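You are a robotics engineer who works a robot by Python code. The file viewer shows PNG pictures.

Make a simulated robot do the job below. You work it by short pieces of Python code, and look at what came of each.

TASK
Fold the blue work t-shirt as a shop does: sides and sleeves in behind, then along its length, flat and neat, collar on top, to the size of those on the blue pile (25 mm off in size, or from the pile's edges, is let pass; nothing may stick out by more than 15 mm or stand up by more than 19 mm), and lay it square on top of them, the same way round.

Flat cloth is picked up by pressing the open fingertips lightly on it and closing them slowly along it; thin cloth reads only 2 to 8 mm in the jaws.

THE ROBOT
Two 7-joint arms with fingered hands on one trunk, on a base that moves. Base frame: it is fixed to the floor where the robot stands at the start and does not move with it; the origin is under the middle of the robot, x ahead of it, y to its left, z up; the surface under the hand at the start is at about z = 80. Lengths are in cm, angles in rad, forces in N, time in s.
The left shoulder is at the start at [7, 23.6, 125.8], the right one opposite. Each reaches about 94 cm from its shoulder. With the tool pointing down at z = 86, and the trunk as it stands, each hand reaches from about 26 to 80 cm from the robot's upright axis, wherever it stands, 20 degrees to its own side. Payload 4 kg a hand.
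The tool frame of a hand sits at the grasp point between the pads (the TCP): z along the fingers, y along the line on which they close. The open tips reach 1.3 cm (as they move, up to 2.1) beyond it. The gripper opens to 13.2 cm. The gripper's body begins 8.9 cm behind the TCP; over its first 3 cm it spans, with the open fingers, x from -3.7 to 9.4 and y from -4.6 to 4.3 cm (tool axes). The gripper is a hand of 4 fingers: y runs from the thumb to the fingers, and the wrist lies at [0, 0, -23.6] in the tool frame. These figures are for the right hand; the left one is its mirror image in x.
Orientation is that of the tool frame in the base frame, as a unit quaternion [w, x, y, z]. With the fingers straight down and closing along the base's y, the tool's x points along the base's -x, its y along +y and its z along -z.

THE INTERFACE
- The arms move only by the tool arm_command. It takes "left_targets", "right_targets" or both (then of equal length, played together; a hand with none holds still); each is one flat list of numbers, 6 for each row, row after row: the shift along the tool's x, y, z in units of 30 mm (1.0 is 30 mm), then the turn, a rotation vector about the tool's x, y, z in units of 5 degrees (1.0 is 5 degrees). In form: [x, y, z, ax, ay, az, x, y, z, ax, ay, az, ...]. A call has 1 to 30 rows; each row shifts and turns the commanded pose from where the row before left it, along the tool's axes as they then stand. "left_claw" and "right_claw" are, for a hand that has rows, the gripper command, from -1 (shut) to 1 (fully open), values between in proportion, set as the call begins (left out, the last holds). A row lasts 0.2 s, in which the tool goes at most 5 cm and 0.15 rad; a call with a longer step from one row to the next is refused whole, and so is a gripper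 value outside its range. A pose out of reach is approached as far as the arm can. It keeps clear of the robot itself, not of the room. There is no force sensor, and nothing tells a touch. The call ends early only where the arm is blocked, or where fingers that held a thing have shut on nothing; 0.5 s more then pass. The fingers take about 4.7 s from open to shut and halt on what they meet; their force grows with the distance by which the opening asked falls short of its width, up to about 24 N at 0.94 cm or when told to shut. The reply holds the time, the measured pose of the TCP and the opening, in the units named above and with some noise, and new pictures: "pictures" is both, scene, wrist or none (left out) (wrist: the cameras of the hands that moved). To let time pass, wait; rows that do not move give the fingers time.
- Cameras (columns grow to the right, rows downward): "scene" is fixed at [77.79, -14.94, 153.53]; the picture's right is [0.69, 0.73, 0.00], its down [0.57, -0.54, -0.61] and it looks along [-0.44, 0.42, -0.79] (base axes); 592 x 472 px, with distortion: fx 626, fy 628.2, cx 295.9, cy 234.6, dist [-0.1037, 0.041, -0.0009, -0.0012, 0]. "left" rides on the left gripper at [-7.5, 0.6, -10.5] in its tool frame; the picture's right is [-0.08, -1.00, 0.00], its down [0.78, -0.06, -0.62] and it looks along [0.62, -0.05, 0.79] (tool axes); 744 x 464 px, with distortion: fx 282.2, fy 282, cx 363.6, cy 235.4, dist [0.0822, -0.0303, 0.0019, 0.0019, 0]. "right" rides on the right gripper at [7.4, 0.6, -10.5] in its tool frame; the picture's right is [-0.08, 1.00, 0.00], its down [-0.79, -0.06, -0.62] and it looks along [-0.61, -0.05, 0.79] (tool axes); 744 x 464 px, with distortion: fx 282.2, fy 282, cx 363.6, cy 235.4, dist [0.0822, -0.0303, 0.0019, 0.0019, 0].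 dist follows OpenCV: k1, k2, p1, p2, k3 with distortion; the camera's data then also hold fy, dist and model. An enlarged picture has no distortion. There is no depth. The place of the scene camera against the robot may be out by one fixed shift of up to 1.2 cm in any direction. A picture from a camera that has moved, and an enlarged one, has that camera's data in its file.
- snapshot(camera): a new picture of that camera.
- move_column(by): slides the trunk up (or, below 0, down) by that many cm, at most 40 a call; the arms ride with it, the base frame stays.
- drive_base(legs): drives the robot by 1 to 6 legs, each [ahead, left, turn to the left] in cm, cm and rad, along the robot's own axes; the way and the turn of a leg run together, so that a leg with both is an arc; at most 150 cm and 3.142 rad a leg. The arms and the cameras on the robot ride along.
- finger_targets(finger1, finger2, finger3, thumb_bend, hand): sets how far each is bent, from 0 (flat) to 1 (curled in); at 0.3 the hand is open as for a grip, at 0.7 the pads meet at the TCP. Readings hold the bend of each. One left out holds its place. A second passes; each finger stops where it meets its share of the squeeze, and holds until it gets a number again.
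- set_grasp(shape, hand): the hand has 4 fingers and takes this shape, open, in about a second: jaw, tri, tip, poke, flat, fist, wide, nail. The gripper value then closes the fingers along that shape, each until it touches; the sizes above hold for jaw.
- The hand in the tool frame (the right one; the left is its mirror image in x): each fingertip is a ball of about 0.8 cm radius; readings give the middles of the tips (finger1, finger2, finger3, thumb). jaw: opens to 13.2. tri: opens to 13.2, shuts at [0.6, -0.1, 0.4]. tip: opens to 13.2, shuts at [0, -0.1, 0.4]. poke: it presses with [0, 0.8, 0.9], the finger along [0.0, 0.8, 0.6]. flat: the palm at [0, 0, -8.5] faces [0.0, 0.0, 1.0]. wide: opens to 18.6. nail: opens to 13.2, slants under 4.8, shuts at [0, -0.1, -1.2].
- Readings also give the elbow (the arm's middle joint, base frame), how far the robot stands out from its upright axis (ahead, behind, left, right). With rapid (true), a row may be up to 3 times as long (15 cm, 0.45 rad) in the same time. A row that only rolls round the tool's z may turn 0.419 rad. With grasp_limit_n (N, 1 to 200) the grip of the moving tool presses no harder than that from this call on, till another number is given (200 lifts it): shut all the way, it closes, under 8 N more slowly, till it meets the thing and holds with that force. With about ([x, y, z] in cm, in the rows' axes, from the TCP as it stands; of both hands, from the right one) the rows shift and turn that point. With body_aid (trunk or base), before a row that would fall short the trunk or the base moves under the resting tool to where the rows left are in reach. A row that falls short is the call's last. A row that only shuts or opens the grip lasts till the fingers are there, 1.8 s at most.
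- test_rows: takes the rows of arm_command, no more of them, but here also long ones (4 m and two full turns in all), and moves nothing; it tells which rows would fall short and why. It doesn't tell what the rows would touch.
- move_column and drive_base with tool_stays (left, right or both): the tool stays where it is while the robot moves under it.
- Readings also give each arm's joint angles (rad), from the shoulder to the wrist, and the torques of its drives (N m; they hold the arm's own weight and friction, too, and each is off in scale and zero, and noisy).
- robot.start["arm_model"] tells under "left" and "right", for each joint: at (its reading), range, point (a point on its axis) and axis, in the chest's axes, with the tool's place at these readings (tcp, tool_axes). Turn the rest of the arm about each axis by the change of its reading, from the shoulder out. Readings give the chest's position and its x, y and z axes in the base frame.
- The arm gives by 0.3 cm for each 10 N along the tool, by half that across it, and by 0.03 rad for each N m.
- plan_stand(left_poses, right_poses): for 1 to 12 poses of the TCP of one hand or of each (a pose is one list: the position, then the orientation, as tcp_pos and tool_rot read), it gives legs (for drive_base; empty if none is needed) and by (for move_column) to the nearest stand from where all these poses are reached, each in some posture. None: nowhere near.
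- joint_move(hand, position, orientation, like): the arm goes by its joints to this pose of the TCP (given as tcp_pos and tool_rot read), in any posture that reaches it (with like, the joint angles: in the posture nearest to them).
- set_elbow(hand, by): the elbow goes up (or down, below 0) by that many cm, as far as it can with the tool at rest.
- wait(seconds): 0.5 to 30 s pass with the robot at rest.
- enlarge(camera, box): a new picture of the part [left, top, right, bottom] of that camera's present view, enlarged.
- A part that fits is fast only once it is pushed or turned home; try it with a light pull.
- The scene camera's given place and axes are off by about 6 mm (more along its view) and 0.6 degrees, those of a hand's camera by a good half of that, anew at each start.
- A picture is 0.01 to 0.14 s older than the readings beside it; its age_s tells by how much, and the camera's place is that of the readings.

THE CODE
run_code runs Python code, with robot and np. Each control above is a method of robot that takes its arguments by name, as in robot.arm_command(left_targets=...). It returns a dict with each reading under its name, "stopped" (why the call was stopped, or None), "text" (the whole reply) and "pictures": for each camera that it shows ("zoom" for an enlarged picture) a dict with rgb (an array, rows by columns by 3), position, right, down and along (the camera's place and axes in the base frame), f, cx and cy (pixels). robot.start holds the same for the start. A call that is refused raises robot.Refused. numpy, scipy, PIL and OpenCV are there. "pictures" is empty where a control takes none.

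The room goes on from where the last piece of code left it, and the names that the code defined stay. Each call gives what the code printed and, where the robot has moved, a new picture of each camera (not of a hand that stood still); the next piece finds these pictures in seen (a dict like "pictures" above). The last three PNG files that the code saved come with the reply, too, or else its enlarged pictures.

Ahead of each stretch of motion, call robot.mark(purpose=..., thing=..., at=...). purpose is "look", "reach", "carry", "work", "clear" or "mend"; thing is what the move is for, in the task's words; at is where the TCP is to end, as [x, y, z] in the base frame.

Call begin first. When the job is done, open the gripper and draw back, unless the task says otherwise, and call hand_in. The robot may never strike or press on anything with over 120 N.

Request:
begin()

```text
The code runs in /workdir/runs/start0.
time_s: 0.0
left_tcp_pos: [42.54, 37.7, 105.2]
left_tool_rot: [0.002, -0.001, 1.0, 0.0]
left_width: 13.18
left_shape: jaw
left_bend: [0.3, 0.3, 0.3, 0.3]
left_fingertips: [[-2.29, 7.48, 0.46], [0.02, 7.39, 0.46], [2.31, 7.43, 0.45], [-0.07, -7.66, 0.36]]
left_joint angles: [-0.304, 2.325, 0.211, 2.157, -0.991, 0.476, -2.206]
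left_joint torques: [15.88, 12.83, 4.92, -4.37, -0.11, -0.02, 0.02]
left_elbow: [17.2, 48.42, 148.1]
right_tcp_pos: [56.67, -9.23, 105.8]
right_tool_rot: [0.003, 0.001, 1.0, 0.001]
right_width: 13.19
right_shape: jaw
right_bend: [0.3, 0.3, 0.3, 0.3]
right_fingertips: [[2.29, 7.37, 0.51], [0.06, 7.34, 0.49], [-2.29, 7.39, 0.51], [0.01, -7.54, 0.46]]
right_joint angles: [2.147, 0.279, -2.103, 1.576, -1.208, 0.543, 1.251]
right_joint torques: [20.35, -0.78, 7.47, -2.5, 0.1, -0.05, 0.02]
right_elbow: [36.51, -30.5, 143.1]
trunk travel left (down, up): [-73.7, 20.3]
robot x, y, heading: [-0.03, -0.14, -0.001]
stands out: [62.0, 29.0, 57.0, 38.0]
chest position: [0.43, 0.13, 125.77]
chest axes: [[1.0, 0.0, -0.0033], [0.0, 1.0, -0.0011], [0.0033, 0.0011, 1.0]]
at 0 s; pictures: scene, right, left
```

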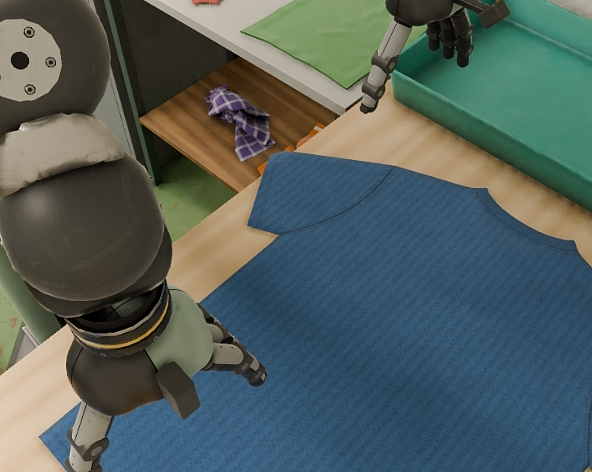

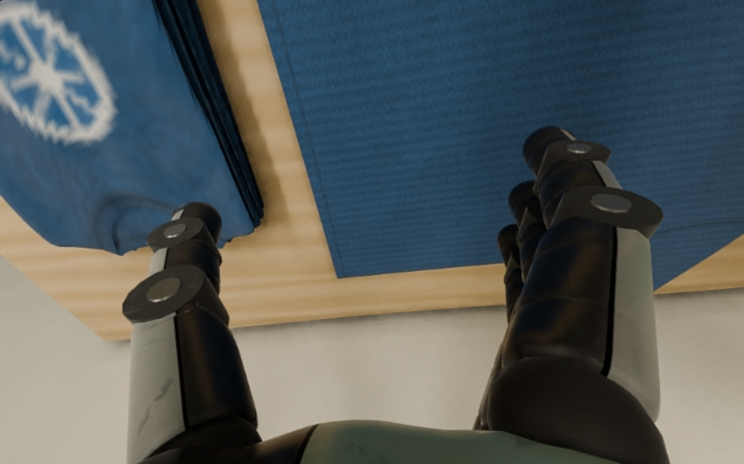

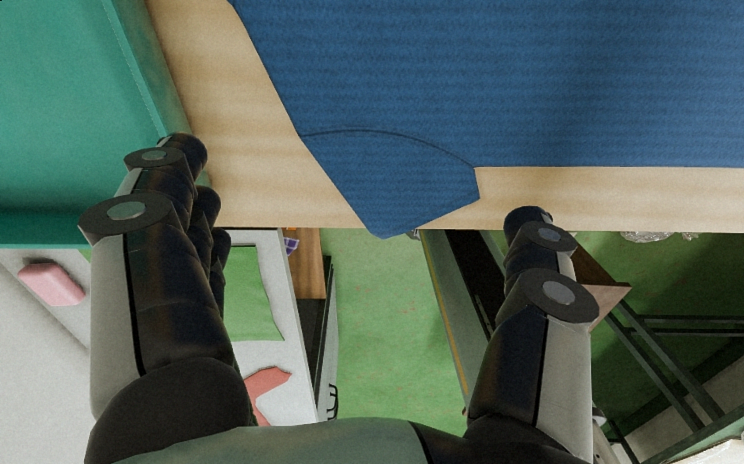

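```python
import numpy as np, cv2, json
from PIL import Image
s=robot.start
print(s.keys())
for k,p in s['pictures'].items():
    print(k,{a:(b if a!='rgb' else b.shape) for a,b in p.items()})
print(json.dumps(s['arm_model'],default=lambda x:np.array(x).tolist()))
print(s['text'])
import os; print(os.getcwd(), os.listdir('.'))
```

```text
dict_keys(['stopped', 'text', 'time_s', 'left_tcp_pos', 'left_tool_rot', 'left_width', 'left_shape', 'left_bend', 'left_fingertips', 'left_joint angles', 'left_joint torques', 'left_elbow', 'right_tcp_pos', 'right_tool_rot', 'right_width', 'right_shape', 'right_bend', 'right_fingertips', 'right_joint angles', 'right_joint torques', 'right_elbow', 'trunk travel left (down, up)', 'robot x, y, heading', 'stands out', 'chest position', 'chest axes', 'pictures', 'arm_model'])
scene {'position': array([ 77.79, -14.94, 153.53]), 'right': array([0.6878, 0.7259, 0.    ]), 'down': array([ 0.5743, -0.5442, -0.6116]), 'along': array([-0.444 ,  0.4207, -0.7912]), 'f': 626.0, 'cx': 295.9, 'cy': 234.6, 'fy': 628.2, 'dist': array([-0.1037,  0.041 , -0.0009, -0.0012,  0.    ]), 'model': 'radial', 'age_s': 0.015, 'rgb': (472, 592, 3)}
right {'position': array([ 49.21,  -8.65, 116.16]), 'right': array([0.0787, 0.9969, 0.003 ]), 'down': array([ 0.7834, -0.0637,  0.6182]), 'along': array([ 0.6164, -0.0463, -0.786 ]), 'f': 282.2, 'cx': 363.6, 'cy': 235.4, 'fy': 282.0, 'dist': array([ 0.0822, -0.0303,  0.0019,  0.0019,  0.    ]), 'model': 'radial', 'age_s': 0.036, 'rgb': (464, 744, 3)}
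left {'position': array([ 49.95,  38.25, 115.65]), 'right': array([ 0.0803, -0.9968, -0.0016]), 'down': array([-0.7853, -0.0642,  0.6158]), 'along': array([-0.6139, -0.0482, -0.788 ]), 'f': 282.2, 'cx': 363.6, 'cy': 235.4, 'fy': 282.0, 'dist': array([ 0.0822, -0.0303,  0.0019,  0.0019,  0.    ]), 'model': 'radial', 'age_s': 0.036, 'rgb': (464, 744, 3)}
{"left": {"at": [-0.30281, 2.32548, 0.21206, 2.15635, -0.99152, 0.47717, -2.20592], "range": [[-1.15192, 2.96706], [-0.40143, 2.56563], [-2.56563, 2.56563], [0.03491, 2.51327], [-1.46608, 1.46608], [-2.00713, 2.00713], [-3.00197, 3.00197]], "point": [[6.58, 16.09, 0.07], [6.58, 23.41, 0.08], [8.69, 31.0, 6.91], [16.68, 48.24, 22.4], [38.64, 35.26, 10.4], [41.61, 37.42, 3.46], [41.66, 37.43, -2.04]], "axis": [[0.0, -1.0, -0.0011], [0.9555, 0.0003, -0.2951], [-0.2022, -0.7277, -0.6554], [-0.0091, 0.6706, -0.7418], [-0.7098, -0.5269, -0.4676], [-0.5944, 0.8041, -0.0038], [-0.0098, -0.0026, 0.9999]], "slides": [false, false, false, false, false, false, false], "tcp": [41.84, 37.48, -20.18], "tool_axes": [[-1.0, -0.0015, -0.0098], [-0.0015, 1.0, 0.0025], [0.0098, 0.0026, -0.9999]]}, "right": {"at": [2.14675, 0.2796, -2.10295, 1.57621, -1.20742, 0.54262, 1.2521], "range": [[-1.15192, 2.96706], [-0.40143, 2.56563], [-2.56563, 2.56563], [0.03491, 2.51327], [-1.46608, 1.46608], [-2.00713, 2.00713], [-3.00197, 3.00197]], "point": [[6.58, -16.37, 0.03], [6.58, -23.69, 0.02], [14.96, -26.57, 5.5], [36.02, -30.7, 17.37], [51.78, -8.29, 10.72], [55.7, -9.55, 4.03], [55.76, -9.53, -1.47]], "axis": [[0.0, -1.0, -0.0011], [0.5475, 0.0009, -0.8368], [0.8043, -0.2766, 0.5259], [-0.3546, 0.4867, 0.7983], [0.8069, -0.2721, 0.5243], [0.3155, 0.9489, 0.0069], [0.0111, 0.0036, -0.9999]], "slides": [false, false, false, false, false, false, false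], "tcp": [55.97, -9.46, -19.6], "tool_axes": [[-0.9999, 0.0023, -0.0111], [0.0023, 1.0, 0.0036], [0.0111, 0.0036, -0.9999]]}}
time_s: 0.0
left_tcp_pos: [42.54, 37.7, 105.2]
left_tool_rot: [0.002, -0.001, 1.0, 0.0]
left_width: 13.18
left_shape: jaw
left_bend: [0.3, 0.3, 0.3, 0.3]
left_fingertips: [[-2.29, 7.48, 0.46], [0.02, 7.39, 0.46], [2.31, 7.43, 0.45], [-0.07, -7.66, 0.36]]
left_joint angles: [-0.304, 2.325, 0.211, 2.157, -0.991, 0.476, -2.206]
left_joint torques: [15.88, 12.83, 4.92, -4.37, -0.11, -0.02, 0.02]
left_elbow: [17.2, 48.42, 148.1]
right_tcp_pos: [56.67, -9.23, 105.8]
right_tool_rot: [0.003, 0.001, 1.0, 0.001]
right_width: 13.19
right_shape: jaw
right_bend: [0.3, 0.3, 0.3, 0.3]
right_fingertips: [[2.29, 7.37, 0.51], [0.06, 7.34, 0.49], [-2.29, 7.39, 0.51], [0.01, -7.54, 0.46]]
right_joint angles: [2.147, 0.279, -2.103, 1.576, -1.208, 0.543, 1.251]
right_joint torques: [20.35, -0.78, 7.47, -2.5, 0.1, -0.05, 0.02]
right_elbow: [36.51, -30.5, 143.1]
trunk travel left (down, up): [-73.7, 20.3]
robot x, y, heading: [-0.03, -0.14, -0.001]
stands out: [62.0, 29.0, 57.0, 38.0]
chest position: [0.43, 0.13, 125.77]
chest axes: [[1.0, 0.0, -0.0033], [0.0, 1.0, -0.0011], [0.0033, 0.0011, 1.0]]
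/workdir/runs/start0 ['now.json', '.link', '.new', '.mark', '.shown', 'printed.txt', 'pics']
at 0 s; pictures: none, as the robot has not moved
```

```python
from PIL import ImageDraw
def proj(p,P):
    P=np.asarray(P,float); d=P-p['position']
    X=d@p['right'];Y=d@p['down'];Z=d@p['along']
    x=X/Z;y=Y/Z
    if 'dist' in p and p['dist'] is not None:
        k1,k2,p1,p2,k3=p['dist']; r2=x*x+y*y
        rad=1+k1*r2+k2*r2*r2+k3*r2**3
        xd=x*rad+2*p1*x*y+p2*(r2+2*x*x); yd=y*rad+p1*(r2+2*y*y)+2*p2*x*y
        bad=(r2>3.0)|(Z<=0)
    else: xd,yd=x,y; bad=Z<=0
    u=p['f']*xd+p['cx']; v=p.get('fy',p['f'])*yd+p['cy']
    u=np.where(bad,-1e4,u); v=np.where(bad,-1e4,v)
    return np.stack([u,v],-1)
def ray(p,uv):
    uv=np.asarray(uv,float).reshape(-1,2)
    K=np.array([[p['f'],0,p['cx']],[0,p.get('fy',p['f']),p['cy']],[0,0,1]])
    D=np.array(p['dist'],float) if p.get('dist') is not None else np.zeros(5)
    xy=cv2.undistortPointsIter(uv.reshape(-1,1,2),K,D,None,None,(cv2.TERM_CRITERIA_COUNT|cv2.TERM_CRITERIA_EPS,100,1e-9)).reshape(-1,2)
    d=xy[:,:1]*p['right']+xy[:,1:]*p['down']+p['along']
    return d/np.linalg.norm(d,axis=1,keepdims=True)
def onz(p,uv,z=80):
    d=ray(p,uv); t=(z-p['position'][2])/d[:,2]
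    return p['position']+d*t[:,None]
def tri(obs):
    A=np.zeros((3,3));b=np.zeros(3)
    for p,uv in obs:
        d=ray(p,uv)[0]; M=np.eye(3)-np.outer(d,d); A+=M;b+=M@p['position']
    X=np.linalg.solve(A,b)
    return X,[np.linalg.norm(np.cross(X-p['position'],ray(p,uv)[0])) for p,uv in obs]
def top(p,z=80,xr=(15,105),yr=(-65,65),s=8,grid=10,name=None):
    # picture: up = +x, left = +y
    W=int((yr[1]-yr[0])*s);H=int((xr[1]-xr[0])*s)
    yy=yr[1]-(np.arange(W)+.5)/s; xx=xr[1]-(np.arange(H)+.5)/s
    Y,X=np.meshgrid(yy,xx)
    uv=proj(p,np.stack([X,Y,np.full_like(X,z)],-1)).astype(np.float32)
    im=cv2.remap(np.ascontiguousarray(p['rgb']),uv[...,0],uv[...,1],cv2.INTER_CUBIC)
    if grid:
        I=Image.fromarray(im);d=ImageDraw.Draw(I,'RGBA')
        for x in np.arange(np.ceil(xr[0]/grid)*grid,xr[1],grid):
            r=(xr[1]-x)*s; d.line([(0,r),(W,r)],fill=(255,255,0,70)); d.text((2,r),'%g'%x,fill=(255,0,0,255))
        for y in np.arange(np.ceil(yr[0]/grid)*grid,yr[1],grid):
            c=(yr[1]-y)*s; d.line([(c,0),(c,H)],fill=(255,255,0,70)); d.text((c+2,2),'%g'%y,fill=(255,0,0,255))
        im=np.array(I)
    if name: Image.fromarray(im).save(name)
    return im
P0=robot.start['pictures']
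for k in P0: top(P0[k],name='top_%s.png'%k)
```

```text
at 0 s; pictures: top_scene.png, top_right.png, top_left.png
```

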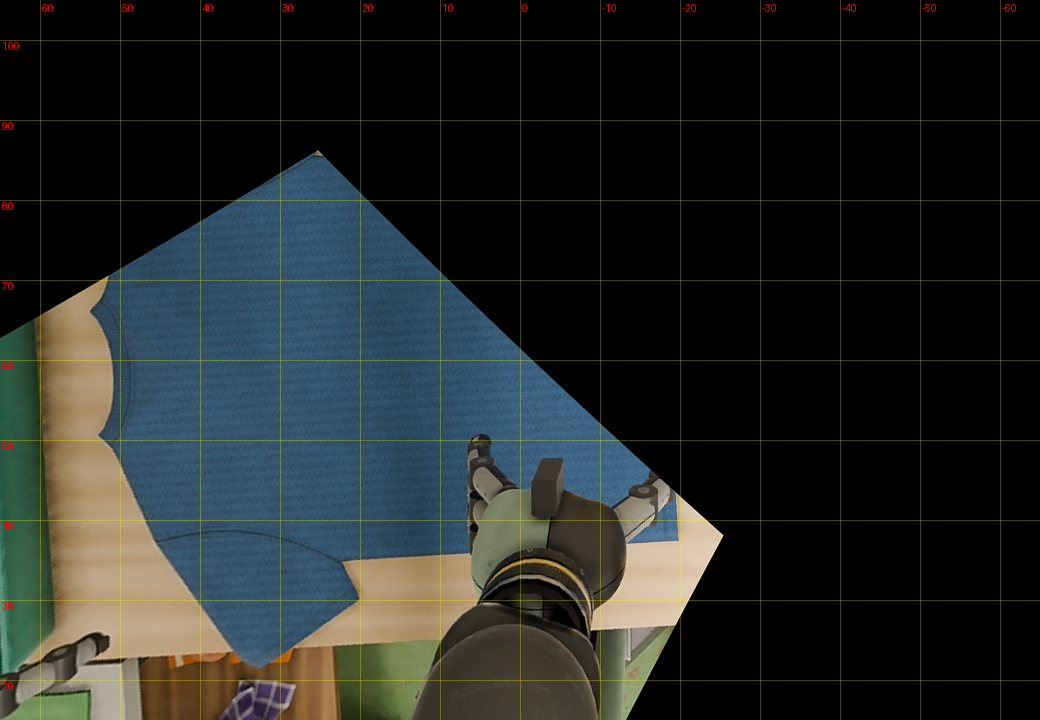

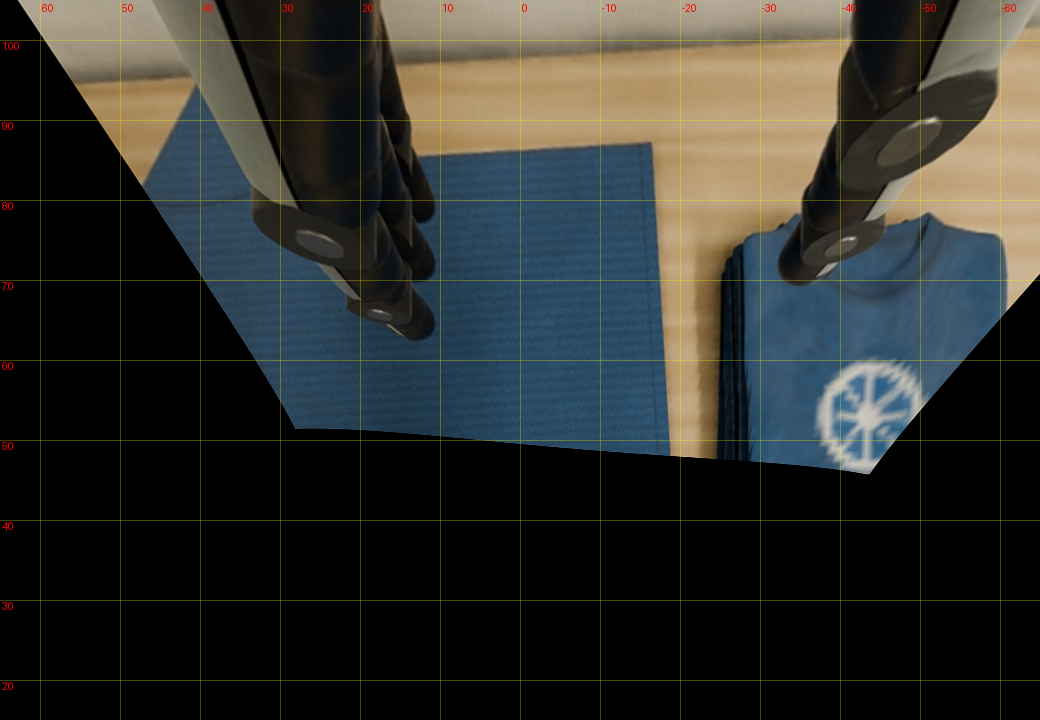

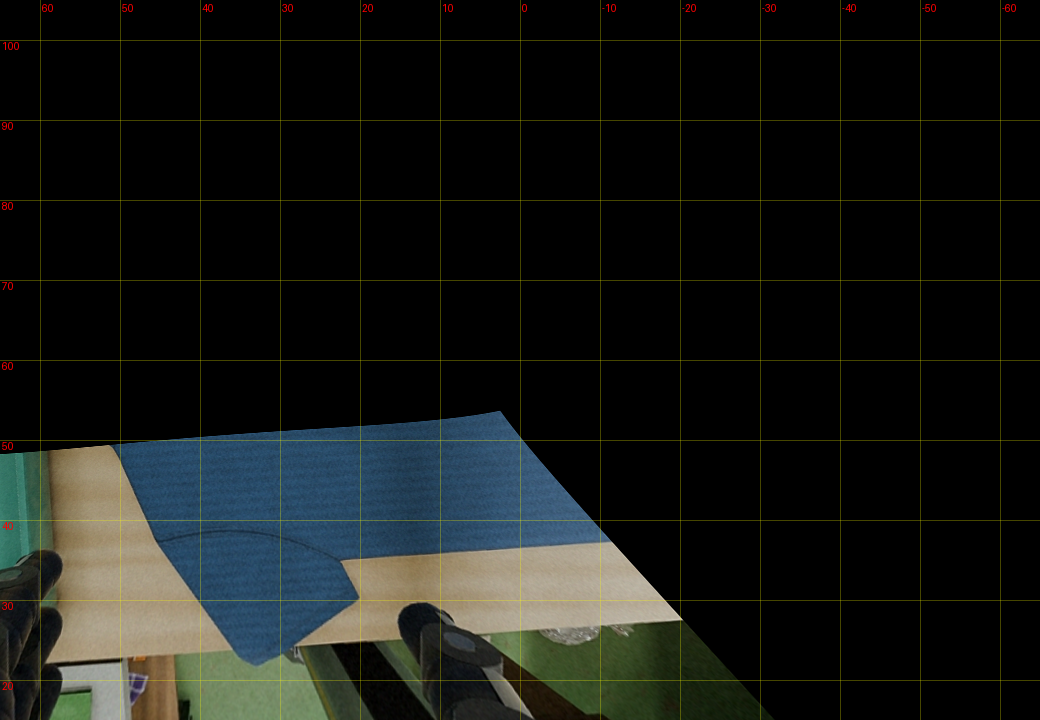

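```python
r=robot.enlarge(camera='right',box=[0,0,372,300]); Z1=r['pictures']['zoom']
print({a:(b if a!='rgb' else b.shape) for a,b in Z1.items()})
r=robot.enlarge(camera='scene',box=[400,130,592,300]); Z2=r['pictures']['zoom']
r=robot.enlarge(camera='right',box=[372,100,744,360]); Z3=r['pictures']['zoom']
```

```text
{'position': array([ 49.21,  -8.65, 116.16]), 'right': array([0.0787, 0.9969, 0.003 ]), 'down': array([ 0.7834, -0.0637,  0.6182]), 'along': array([ 0.6164, -0.0463, -0.786 ]), 'f': 440.9, 'cx': 582.2, 'cy': 361.3, 'age_s': 0.036, 'rgb': (462, 744, 3)}
at 0 s; pictures: 002_zoom.png, 003_zoom.png, 004_zoom.png
```

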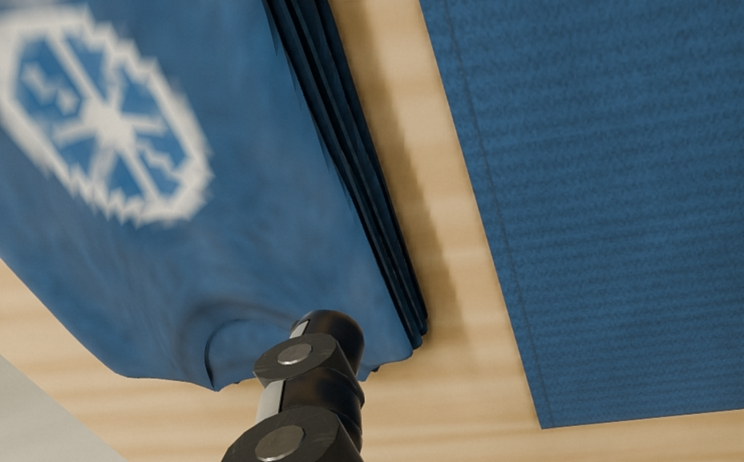

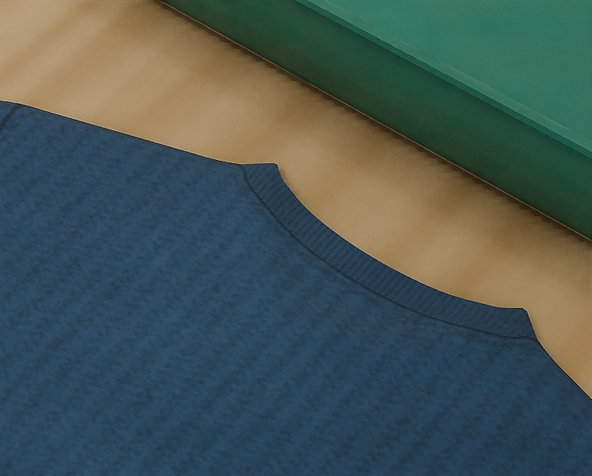

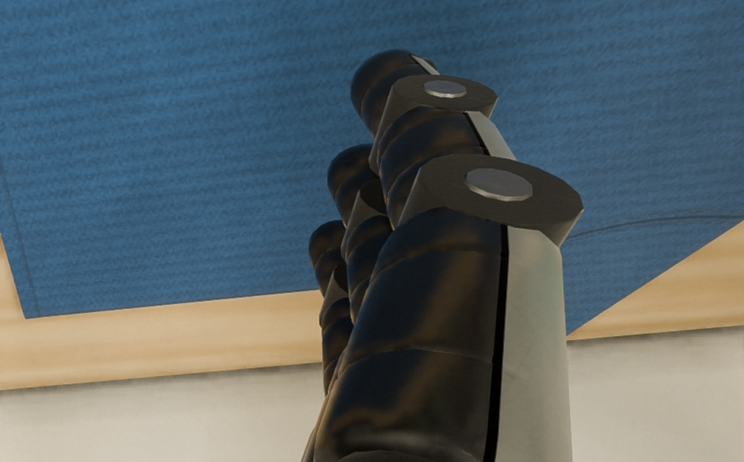

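```python
r=robot.enlarge(camera='left',box=[372,200,744,464]); Z4=r['pictures']['zoom']
r=robot.enlarge(camera='scene',box=[0,100,300,400]); Z5=r['pictures']['zoom']
r=robot.enlarge(camera='left',box=[250,100,560,300]); Z6=r['pictures']['zoom']
import inspect
print([m for m in dir(robot) if not m.startswith('_')])
```

```text
['Refused', 'start']
at 0 s; pictures: 005_zoom.png, 006_zoom.png, 007_zoom.png
```

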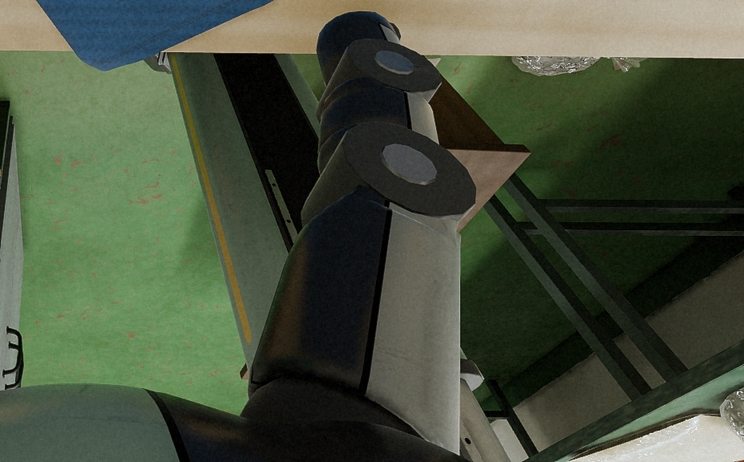

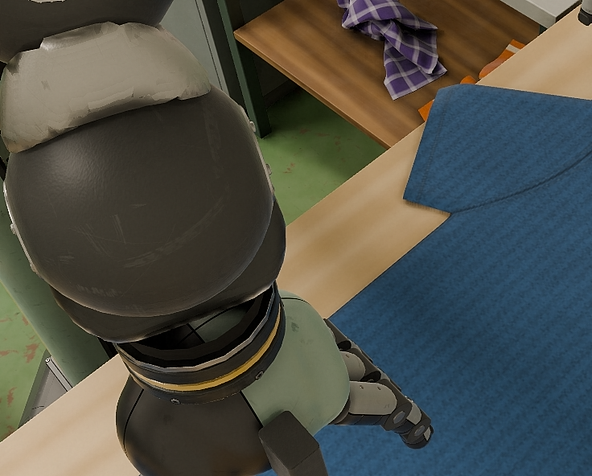

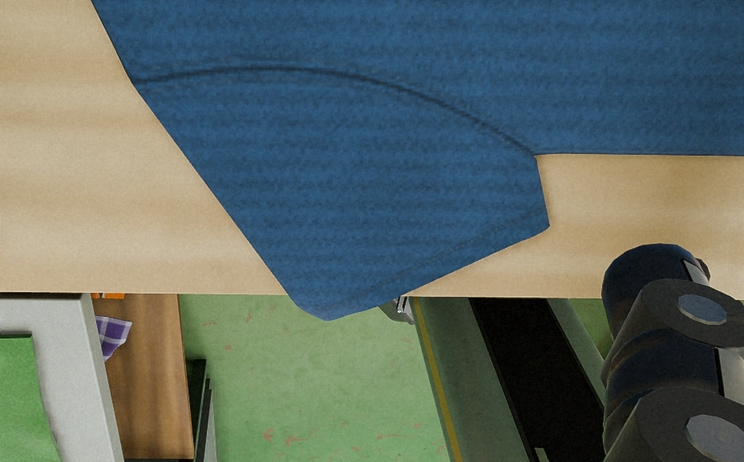

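```python
r=robot.enlarge(camera='scene',box=[230,130,430,260]); Z7=r['pictures']['zoom']
def big(p,name,box=None,k=2):
    im=Image.fromarray(p['rgb'])
    if box: im=im.crop(box)
    im.resize((im.width*k,im.height*k),Image.BICUBIC).save(name)
Image.fromarray(Z7['rgb']).save('a.png')
top(P0['scene'],xr=(18,55),yr=(15,60),s=20,grid=5,name='b.png')
top(P0['left'],xr=(18,55),yr=(15,60),s=20,grid=5,name='c.png')
```

```text
at 0 s; pictures: a.png, b.png, c.png
```

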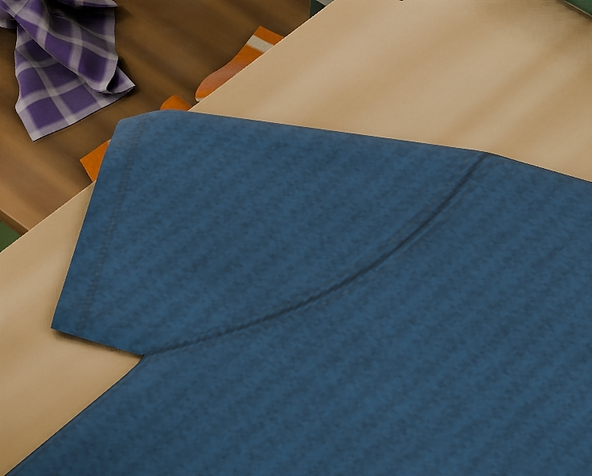

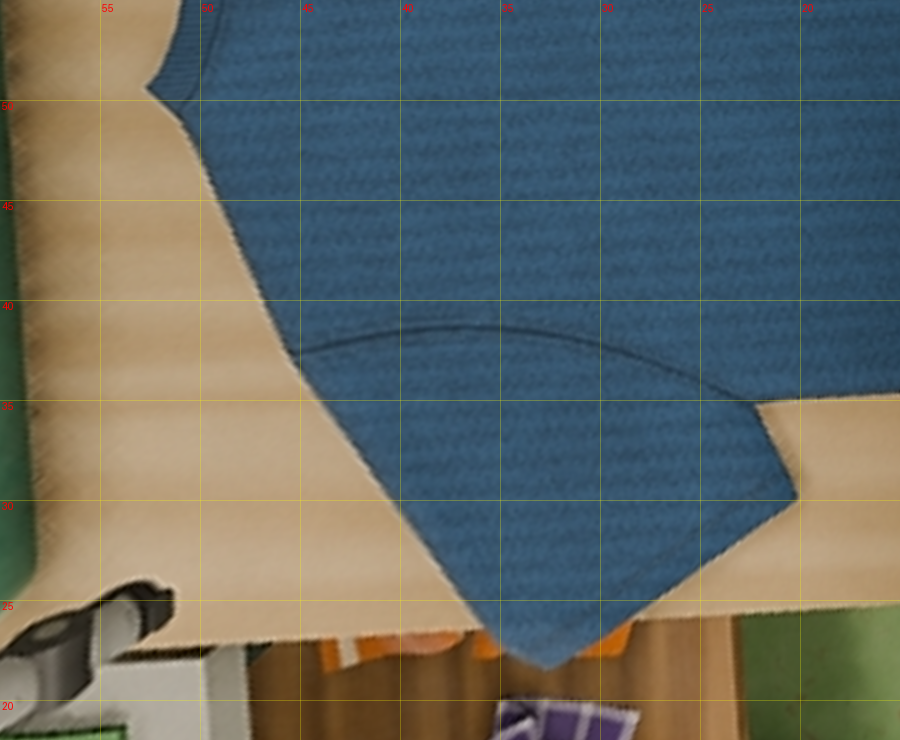

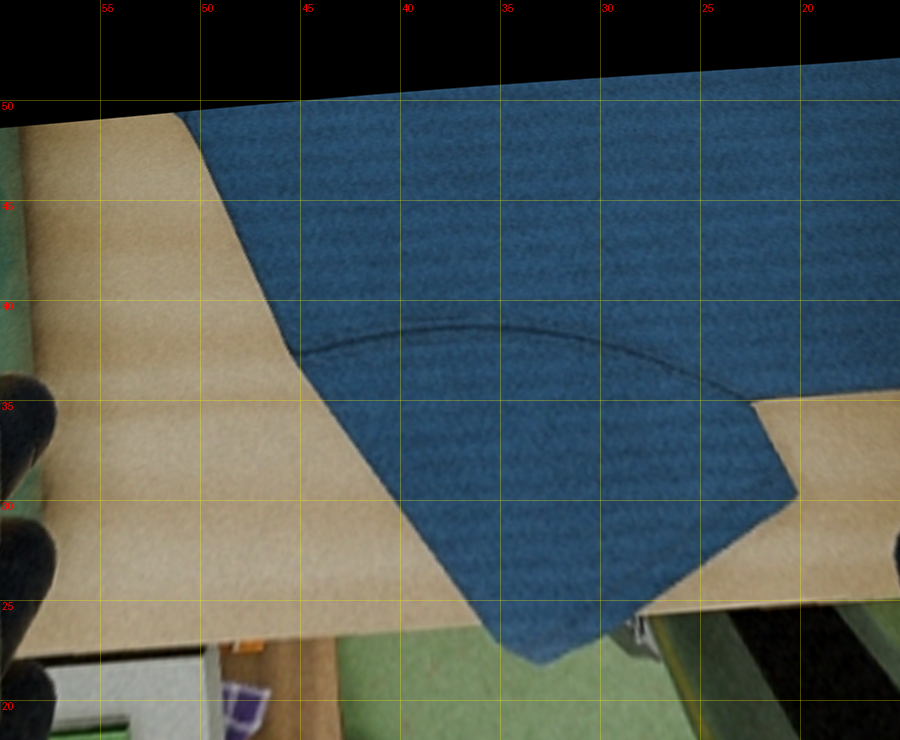

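```python
from scipy.spatial.transform import Rotation as Rot, Slerp
def q2R(q): return Rot.from_quat([q[1],q[2],q[3],q[0]]).as_matrix()
def R2q(R):
    q=Rot.from_matrix(R).as_quat(); return [float(q[3]),float(q[0]),float(q[1]),float(q[2])]
RD=np.diag([-1.,1,-1])
def Rz(d): return Rot.from_euler('z',d,degrees=True).as_matrix()
def Ry(d): return Rot.from_euler('y',d,degrees=True).as_matrix()
def Rx(d): return Rot.from_euler('x',d,degrees=True).as_matrix()
for x in [75,80,85,92,100,110,125]:
    r=robot.plan_stand(left_poses=[[x,35,82]+R2q(Rz(90)@RD)],right_poses=[[x-8,-14,82]+R2q(Rz(-90)@RD)])
    print(x,r['text'])
```

```text
75 legs: [[22.5, -7.5, 0.0]]
by: 0.0
80 legs: [[22.5, -7.5, 0.0]]
by: -10.0
85 legs: [[22.5, -7.5, 0.0], [0.0, 0.0, -0.262]]
by: -20.0
92 legs: [[22.5, -7.5, 0.0]]
by: -20.0
100 legs: None
by: None
110 legs: None
by: None
125 legs: None
by: None
at 0 s; pictures: scene
```

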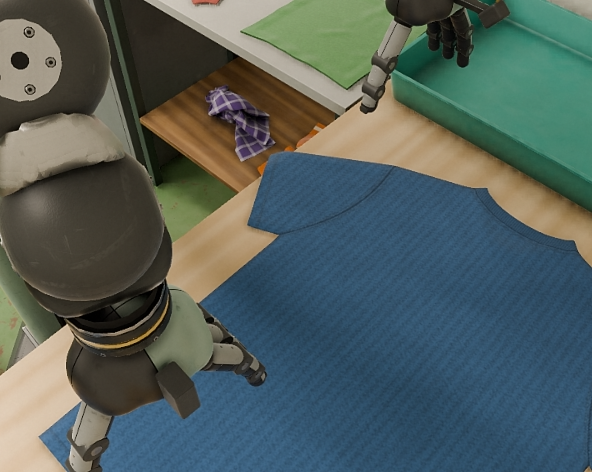

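```python
AM=robot.start['arm_model']
def fk(h,q):
    m=AM[h]; R=np.eye(3); t=np.zeros(3); pts=[];ax=[]
    for i in range(7):
        a=np.array(m['axis'][i]);a=a/np.linalg.norm(a); p=np.array(m['point'][i])
        pts.append(R@p+t); ax.append(R@a)
        Ri=Rot.from_rotvec(a*(q[i]-m['at'][i])).as_matrix()
        t=R@(p-Ri@p)+t; R=R@Ri
    return R@np.array(m['tcp'])+t, R@np.array(m['tool_axes']).T, np.array(pts), np.array(ax)
def ik(h,p,R,q0,chest,it=200,marg=0.05):
    m=AM[h]; lo,hi=np.array(m['range']).T; lo=lo+marg;hi=hi-marg; q=np.array(q0,float)
    cp,cR=chest; pl=cR.T@(np.array(p)-cp); Rl=cR.T@R
    for _ in range(it):
        t,Rc,pts,ax=fk(h,q)
        e=np.r_[pl-t,20*Rot.from_matrix(Rl@Rc.T).as_rotvec()]
        if np.linalg.norm(e)<0.02: break
        J=np.vstack([np.cross(ax,t-pts).T,20*ax.T])
        free=np.ones(7)
        for _ in range(3):
            Jf=J*free; dq=Jf.T@np.linalg.solve(Jf@Jf.T+1.0*np.eye(6),e)
            b=((q<=lo+1e-6)&(dq<0))|((q>=hi-1e-6)&(dq>0))
            if not b.any(): break
            free[b]=0
        dq*=min(1,0.15/max(abs(dq).max(),1e-9)); q=np.clip(q+dq,lo,hi)
    return q,np.linalg.norm(e)
def chest_of(s): return np.array(s['chest position']),np.array(s['chest axes']).T
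S=robot.start
for h in ['left','right']:
    q=np.array(S[h+'_joint angles']); t,R,pts,ax=fk(h,q); cp,cR=chest_of(S)
    print(h,cp+cR@t,S[h+'_tcp_pos'])
    ds=[]
    for e in np.linspace(0.035,2.5,12):
        qq=q.copy();qq[3]=e; t,R,pts,ax=fk(h,qq); ds.append(round(np.linalg.norm(pts[5]-pts[1]),1))
    print(ds)
for x in [60,65,70,75,80,85,90,95,100]:
    r=robot.plan_stand(left_poses=[[x,35,82]+R2q(Rz(90)@RD)])
    r2=robot.plan_stand(right_poses=[[x,-14,82]+R2q(Rz(-90)@RD)])
    print(x,r['legs'],r['by'],'|',r2['legs'],r2['by'])
```

```text
left [ 42.15893027  37.60425582 105.3276973 ] [42.54, 37.7, 105.2]
[np.float64(67.5), np.float64(67.6), np.float64(66.9), np.float64(65.4), np.float64(63.1), np.float64(60.0), np.float64(56.1), np.float64(51.6), np.float64(46.4), np.float64(40.7), np.float64(34.5), np.float64(28.0)]
right [ 56.32690157  -9.34850972 106.00559816] [56.67, -9.23, 105.8]
[np.float64(66.1), np.float64(66.2), np.float64(65.6), np.float64(64.1), np.float64(61.8), np.float64(58.8), np.float64(55.1), np.float64(50.7), np.float64(45.7), np.float64(40.2), np.float64(34.2), np.float64(27.9)]
60 [] -10.0 | [] -10.0
65 [[7.5, 0.0, 0.0]] 0.0 | [[7.5, 0.0, 0.0]] 0.0
70 [[15.0, -7.5, 0.0]] 0.0 | [[15.0, -7.5, 0.0]] 0.0
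75 [[22.5, -7.5, 0.0]] 0.0 | [[15.0, -7.5, 0.0]] -10.0
80 [[22.5, -7.5, 0.0]] -10.0 | [[22.5, -7.5, 0.0]] 0.0
85 [[22.5, -7.5, 0.0], [0.0, 0.0, -0.262]] -10.0 | [[22.5, -7.5, 0.0], [0.0, 0.0, 0.262]] 0.0
90 [[22.5, -7.5, 0.0], [0.0, 0.0, -0.524]] -10.0 | [[22.5, -7.5, 0.0], [0.0, 0.0, 0.262]] -20.0
95 [[22.5, -7.5, 0.0], [0.0, 0.0, -0.524]] -20.0 | [[22.5, -7.5, 0.0], [0.0, 0.0, 0.524]] -10.0
100 [[22.5, -7.5, 0.0], [0.0, 0.0, -0.524]] -20.0 | [[22.5, -7.5, 0.0], [0.0, 0.0, 0.524]] -20.0
at 0 s; pictures: scene
```

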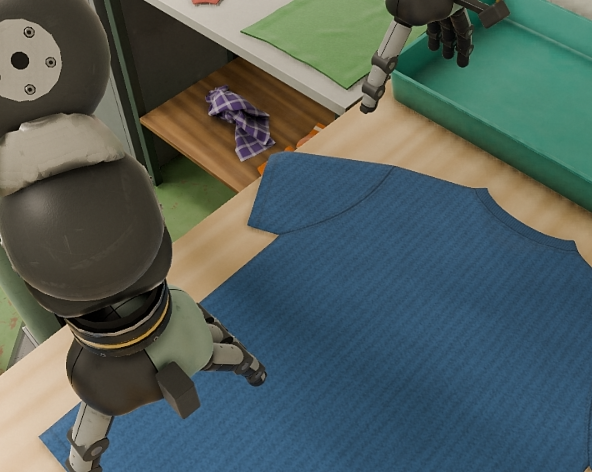

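```python
def ps(L=None,R_=None):
    kw={}
    if L: kw['left_poses']=[list(p)+R2q(Rz(a)@RD) for p,a in L]
    if R_: kw['right_poses']=[list(p)+R2q(Rz(a)@RD) for p,a in R_]
    r=robot.plan_stand(**kw); return r['legs'],r['by']
for y in [-60,-40,-20,0,20,35,50,65,80]:
    print(y,'pair along x', ps([((70,y,83),90)],[((47,y,83),90)]), ps([((56,y,83),90)],[((34,y,83),90)]))
for y in [-70,-55,-40,20,35,50,65,80]:
    print(y,'pair along y', ps([((70,y+11,90),90)],[((70,y-11,90),-90)]), ps([((55,y+11,90),90)],[((55,y-11,90),-90)]))
```

```text
-60 pair along x ([[22.5, -37.5, 0.0], [0.0, 0.0, -0.524]], 0.0) ([[22.5, -37.5, 0.0], [0.0, 0.0, -0.262]], 10.0)
-40 pair along x ([[22.5, -37.5, 0.0]], 0.0) ([[22.5, -22.5, 0.0]], 10.0)
-20 pair along x ([[15.0, -15.0, 0.0], [0.0, 0.0, -0.262]], 0.0) ([[7.5, -15.0, 0.0]], 0.0)
0 pair along x ([[15.0, -7.5, 0.0]], 0.0) ([[0.0, -7.5, 0.0]], 0.0)
20 pair along x ([[7.5, 0.0, 0.0]], -10.0) ([], 0.0)
35 pair along x (None, None) ([[0.0, 7.5, 0.0], [0.0, 0.0, 0.262]], -10.0)
50 pair along x (None, None) ([[-7.5, 30.0, 0.0]], -20.0)
65 pair along x (None, None) (None, None)
80 pair along x (None, None) (None, None)
-70 pair along y ([[22.5, -37.5, 0.0], [0.0, 0.0, -0.524]], -10.0) ([[22.5, -30.0, 0.0], [0.0, 0.0, -0.262]], 0.0)
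-55 pair along y ([[22.5, -30.0, 0.0]], 0.0) ([[15.0, -30.0, 0.0]], 0.0)
-40 pair along y ([[22.5, -15.0, 0.0]], 0.0) ([[7.5, -15.0, 0.0]], 0.0)
20 pair along y ([[15.0, -7.5, 0.0], [0.0, 0.0, 0.262]], -10.0) ([[0.0, 7.5, 0.0]], 0.0)
35 pair along y (None, None) ([[0.0, 7.5, 0.0], [0.0, 0.0, 0.262]], -10.0)
50 pair along y (None, None) ([[-7.5, 30.0, 0.0], [0.0, 0.0, 0.262]], -10.0)
65 pair along y (None, None) (None, None)
80 pair along y (None, None) (None, None)
at 0 s; pictures: scene
```

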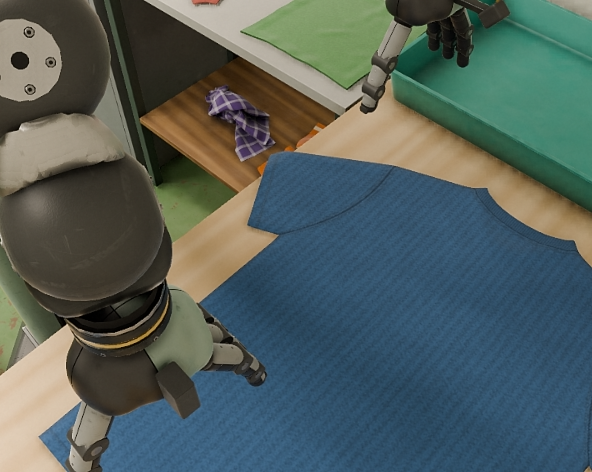

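```python
ANG=3.3
U=np.array([np.cos(np.radians(ANG)),np.sin(np.radians(ANG)),0]);V=np.array([-U[1],U[0],0]);EZ=np.array([0,0,1.])
O=np.array([62.3,-18.1,0])
def sh(u,v,z): return O+u*U+v*V+z*EZ
def uv_(P): P=np.asarray(P); return np.stack([(P-O)@U,(P-O)@V],-1)
def Rax(a,d): return Rot.from_rotvec(np.asarray(a,float)/np.linalg.norm(a)*np.radians(d)).as_matrix()
S=robot.start
CMD={h:(np.array(S[h+'_tcp_pos']),q2R(S[h+'_tool_rot'])) for h in ['left','right']}
def rows_of(start,poses):
    p,R=start; out=[]
    for p2,R2 in poses:
        d=R.T@(np.asarray(p2)-p)/3.0; w=np.degrees(Rot.from_matrix(R.T@R2).as_rotvec())/5
        out+= [float(x) for x in np.r_[d,w]]; p,R=np.asarray(p2,float),R2
    return out
def seg(a,b,n,ease=True):
    sl=Rot.from_matrix(b[1]@a[1].T).as_rotvec(); out=[]
    for i in range(1,n+1):
        t=i/n
        if ease: t=0.5*t+0.5*(3*t*t-2*t**3)
        out.append((a[0]+(np.asarray(b[0])-a[0])*t,Rot.from_rotvec(sl*t).as_matrix()@a[1]))
    return out
def meas(h,s=None):
    s=s or S; return np.array(s[h+'_tcp_pos']),q2R(s[h+'_tool_rot'])
def brief(s):
    print('t',s['time_s'],'stopped',s['stopped'],'base',s['robot x, y, heading'],'chest z',s['chest position'][2])
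    for h in ['left','right']:
        p,R=meas(h,s)
        print(' ',h,p,'err',np.round(p-CMD[h][0],2),'rot err',np.round(np.degrees(Rot.from_matrix(R@CMD[h][1].T).as_rotvec()),1),'w',s[h+'_width'],'bend',s[h+'_bend'])
        print('     q',s[h+'_joint angles'],'tq',s[h+'_joint torques'],'elb',s[h+'_elbow'])
LOG=[]
def go(L=None,R=None,lc=None,rc=None,pics='none',quiet=False,**kw):
    global S
    a={}
    if L is not None: a['left_targets']=rows_of(CMD['left'],L)
    if R is not None: a['right_targets']=rows_of(CMD['right'],R)
    if lc is not None: a['left_claw']=float(lc)
    if rc is not None: a['right_claw']=float(rc)
    if pics!='none': a['pictures']=pics
    r=robot.arm_command(**a,**kw); S=r; LOG.append(r)
    if L is not None: CMD['left']=(np.array(L[-1][0],float),L[-1][1])
    if R is not None: CMD['right']=(np.array(R[-1][0],float),R[-1][1])
    if not quiet or r['stopped']: brief(r)
    if r['stopped']: print(r['text'][:600])
    return r
def test(L=None,R=None):
    a={}
    if L is not None: a['left_targets']=rows_of(CMD['left'],L)
    if R is not None: a['right_targets']=rows_of(CMD['right'],R)
    r=robot.test_rows(**a); print(r['text']); return r
def claw(w): return 2*w/13.2-1
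RL=Rz(90+ANG)@RD; RR=Rz(-90+ANG)@RD
print(uv_(onz(P0['left'],[(302,137),(475,167),(479,199),(383,238)])), uv_(onz(P0['scene'],[(39,436),(487,188),(574,241),(394,166),(278,234),(248,225)])), uv_(onz(P0['right'],[(337,278)])))
Lp=[(sh(-31.5,54,92),RL),(sh(-31.5,54,82),RL),(sh(-25,54,93),RL),(sh(-13,54,97),Rax(V,8)@RL),(sh(-3,54,92),Rax(V,12)@RL),(sh(3,54,83),Rax(V,15)@RL),(sh(3,54,83),Rax(V,25)@RL)]
Rp=[(sh(-21.7,3,92),RR),(sh(-21.7,3,82),RR),(sh(-18,3,86),RR),(sh(-13,3,88),Rax(V,10)@RR),(sh(-9,3,86),Rax(V,20)@RR),(sh(-7,3,83),Rax(V,30)@RR),(sh(-7,3,83),Rax(V,40)@RR)]
print(Lp[-1][1][:,2])
test(Lp,Rp)
```

```text
[[-21.50036566  64.45006563]
 [-25.02927187  41.8743107 ]
 [-29.88844927  39.99169852]
 [-37.39566172  53.24827526]] [[-24.88313824  -0.15571686]
 [ -7.51370494  71.33448199]
 [  8.02712178  71.43793783]
 [-21.29439732  64.8653985 ]
 [-25.31180951  41.93101851]
 [-29.78608699  40.06288893]] [[24.88535544  0.21094517]]
[-0.42191748 -0.02432761 -0.90630779]
left hand would fall short: row 1, 5, 6, 7 (row 1: joint 4, 5 at its end (1 is at the shoulder); short by 4.4 cm and 0.349 rad; another posture of the arm reaches the last pose; with body_aid the robot looks for a place from which the rows are in reach)
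right hand would fall short: row 6, 7 (row 6: joint 3 at its end (1 is at the shoulder); short by 0.6 cm and 0.035 rad; the last pose is in reach with the trunk moved by 5.0 cm; with body_aid the robot looks for a place from which the rows are in reach)
left fingertips at the last pose, as now bent (base frame): [[55.0, 37.8, 85.8], [55.2, 35.5, 85.8], [55.3, 33.2, 85.8], [68.8, 36.3, 79.5]]
right fingertips at the last pose, as now bent (base frame): [[60.2, -13.0, 77.9], [60.3, -15.3, 77.9], [60.5, -17.6, 77.9], [49.0, -16.0, 87.6]]
at 0 s; pictures: scene
```

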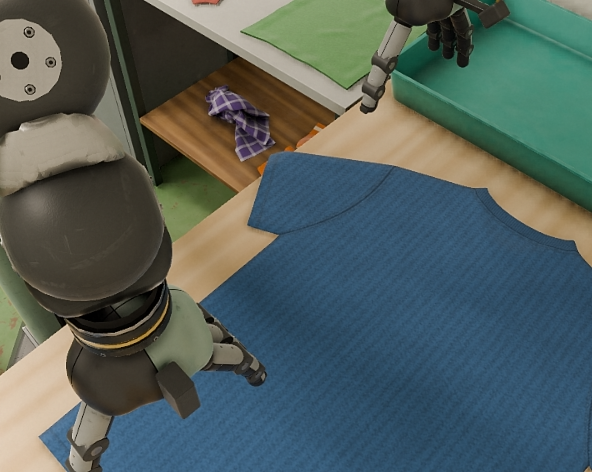

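```python
def base_now(): return np.array(S['robot x, y, heading'])
def as_from(poses,stand,dz):
    # poses as they would lie to the robot if it stood at 'stand' with the trunk moved by dz
    b=base_now(); Rr=Rz(np.degrees(b[2])-stand[2]); out=[]
    for p,R in poses:
        out.append((Rr@(np.asarray(p)-np.array([stand[0],stand[1],dz]))+np.array([b[0],b[1],0]),Rr@R))
    return out
def qt(L=None,R=None,stand=None,dz=0,pr=True):
    a={}
    if stand is None: b=base_now(); stand=(b[0],b[1],np.degrees(b[2]))
    if L is not None: a['left_targets']=rows_of(CMD['left'],as_from(L,stand,dz))
    if R is not None: a['right_targets']=rows_of(CMD['right'],as_from(R,stand,dz))
    r=robot.test_rows(**a)
    t=' || '.join(l.split('; with body')[0][:170] for l in r['text'].split('\n') if 'fingertips' not in l)
    if pr: print(stand,dz,t)
    return t
Lp=[(sh(-31.5,54,87),RL),(sh(-31.5,54,82),RL),(sh(-25,54,93),RL),(sh(-13,54,97),Rax(V,5)@RL),(sh(-3,54,92),Rax(V,10)@RL),(sh(3,54,83),Rax(V,15)@RL),(sh(6,54,90),Rax(V,10)@RL)]
Rp=[(sh(-21.7,3,92),RR),(sh(-21.7,3,82),RR),(sh(-18,3,86),RR),(sh(-13,3,88),Rax(V,5)@RR),(sh(-9,3,86),Rax(V,10)@RR),(sh(-7,3,83),Rax(V,15)@RR),(sh(-4,3,90),Rax(V,10)@RR)]
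for st in [(0,0,0),(7.5,-7.5,0),(15,-12,0),(20,-12,0),(20,-15,15)]:
    for dz in [-10,0,8]:
        qt(Lp,Rp,st,dz)
```

```text
(0, 0, 0) -10 left hand would fall short: row 1, 2, 3, 6, 7 (row 1: joint 4, 5 at its end (1 is at the shoulder); short by 4.9 cm and 0.436 rad; another posture of the arm reaches the  || right hand would fall short: row 1, 2 (row 1: joint 7 at its end (1 is at the shoulder); short by 0.4 cm and 0.035 rad; another posture of the arm reaches the last pose
(0, 0, 0) 0 left hand would fall short: row 6, 7 (row 6: joint 1, 2 at its end (1 is at the shoulder); short by 10.4 cm and 0.087 rad; another posture of the arm reaches the last pos
(0, 0, 0) 8 left hand would fall short: row 2, 5, 6, 7 (row 2: joint 1 at its end (1 is at the shoulder); short by 2.5 cm and 0.0 rad; another posture of the arm reaches the last pos
(7.5, -7.5, 0) -10 left hand would fall short: row 1, 2, 3 (row 1: joint 4 at its end (1 is at the shoulder); short by 9.8 cm and 0.663 rad; another posture of the arm reaches the last pose || right hand would fall short: row 1, 2, 3, 4 (row 1: joint 5, 7 at its end (1 is at the shoulder); short by 4.6 cm and 0.297 rad; another posture of the arm reaches the la
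(7.5, -7.5, 0) 0 left hand would fall short: row 1, 6, 7 (row 1: joint 4 at its end (1 is at the shoulder); short by 8.5 cm and 0.471 rad; another posture of the arm reaches the last pose || right hand would fall short: row 1, 2, 3, 4 (row 1: joint 5, 7 at its end (1 is at the shoulder); short by 4.9 cm and 0.262 rad; another posture of the arm reaches the la
(7.5, -7.5, 0) 8 right hand would fall short: row 1, 2 (row 1: joint 5, 7 at its end (1 is at the shoulder); short by 4.4 cm and 0.209 rad; another posture of the arm reaches the last pos
(15, -12, 0) -10 left hand would fall short: row 1, 2, 3 (row 1: joint 4, 5 at its end (1 is at the shoulder); short by 16.1 cm and 0.803 rad; another posture of the arm reaches the last  || right hand would fall short: row 1, 2, 3, 4, 5, 6, 7 (row 1: joint 5, 7 at its end (1 is at the shoulder); short by 9.3 cm and 0.454 rad; another posture of the arm reach
(15, -12, 0) 0 left hand would fall short: row 1 (row 1: joint 4, 5 at its end (1 is at the shoulder); short by 15.3 cm and 0.698 rad; another posture of the arm reaches the last pose || right hand would fall short: row 1, 2, 3, 4, 5 (row 1: joint 5, 7 at its end (1 is at the shoulder); short by 9.8 cm and 0.436 rad; another posture of the arm reaches the
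(15, -12, 0) 8 left hand would fall short: row 6, 7 (row 6: joint 1, 2 at its end (1 is at the shoulder); short by 5.0 cm and 0.052 rad; another posture of the arm reaches the last pose || right hand would fall short: row 1, 2, 3, 4, 5 (row 1: joint 5, 7 at its end (1 is at the shoulder); short by 10.1 cm and 0.401 rad; another posture of the arm reaches th
(20, -12, 0) -10 left hand would fall short: row 1, 2, 3, 4 (row 1: joint 4, 5 at its end (1 is at the shoulder); short by 21.8 cm and 0.977 rad; another posture of the arm reaches the la || right hand would fall short: row 1, 2, 3, 4, 5, 6, 7 (row 1: joint 5, 7 at its end (1 is at the shoulder); short by 12.4 cm and 0.524 rad; another posture of the arm reac
(20, -12, 0) 0 left hand would fall short: row 1, 2, 3, 4 (row 1: joint 4, 5 at its end (1 is at the shoulder); short by 22.9 cm and 0.925 rad; another posture of the arm reaches the la || right hand would fall short: row 1, 2, 3, 4, 5, 6, 7 (row 1: joint 5, 7 at its end (1 is at the shoulder); short by 13.0 cm and 0.506 rad; another posture of the arm reac
(20, -12, 0) 8 left hand would fall short: row 1 (row 1: joint 4 at its end (1 is at the shoulder); short by 22.9 cm and 0.838 rad; another posture of the arm reaches the last pose || right hand would fall short: row 1, 2, 3, 4, 5 (row 1: joint 5, 7 at its end (1 is at the shoulder); short by 13.4 cm and 0.489 rad; another posture of the arm reaches th
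(20, -15, 15) -10 left hand would fall short: row 1, 2, 3 (row 1: joint 4, 5 at its end (1 is at the shoulder); short by 6.4 cm and 0.349 rad; another posture of the arm reaches the last p || right hand would fall short: row 1, 2, 3, 4, 5, 6, 7 (row 1: joint 7 at its end (1 is at the shoulder); short by 14.9 cm and 0.698 rad; another posture of the arm reaches
(20, -15, 15) 0 left hand would fall short: row 6, 7 (row 6: joint 1, 2 at its end (1 is at the shoulder); short by 4.0 cm and 0.035 rad; another posture of the arm reaches the last pose || right hand would fall short: row 1, 2, 3, 4, 5, 6, 7 (row 1: joint 5, 7 at its end (1 is at the shoulder); short by 15.5 cm and 0.698 rad; another posture of the arm reac
(20, -15, 15) 8 right hand would fall short: row 1, 2, 3, 4, 5, 6, 7 (row 1: joint 5, 7 at its end (1 is at the shoulder); short by 16.3 cm and 0.663 rad; another posture of the arm reac
at 0 s; pictures: scene
```

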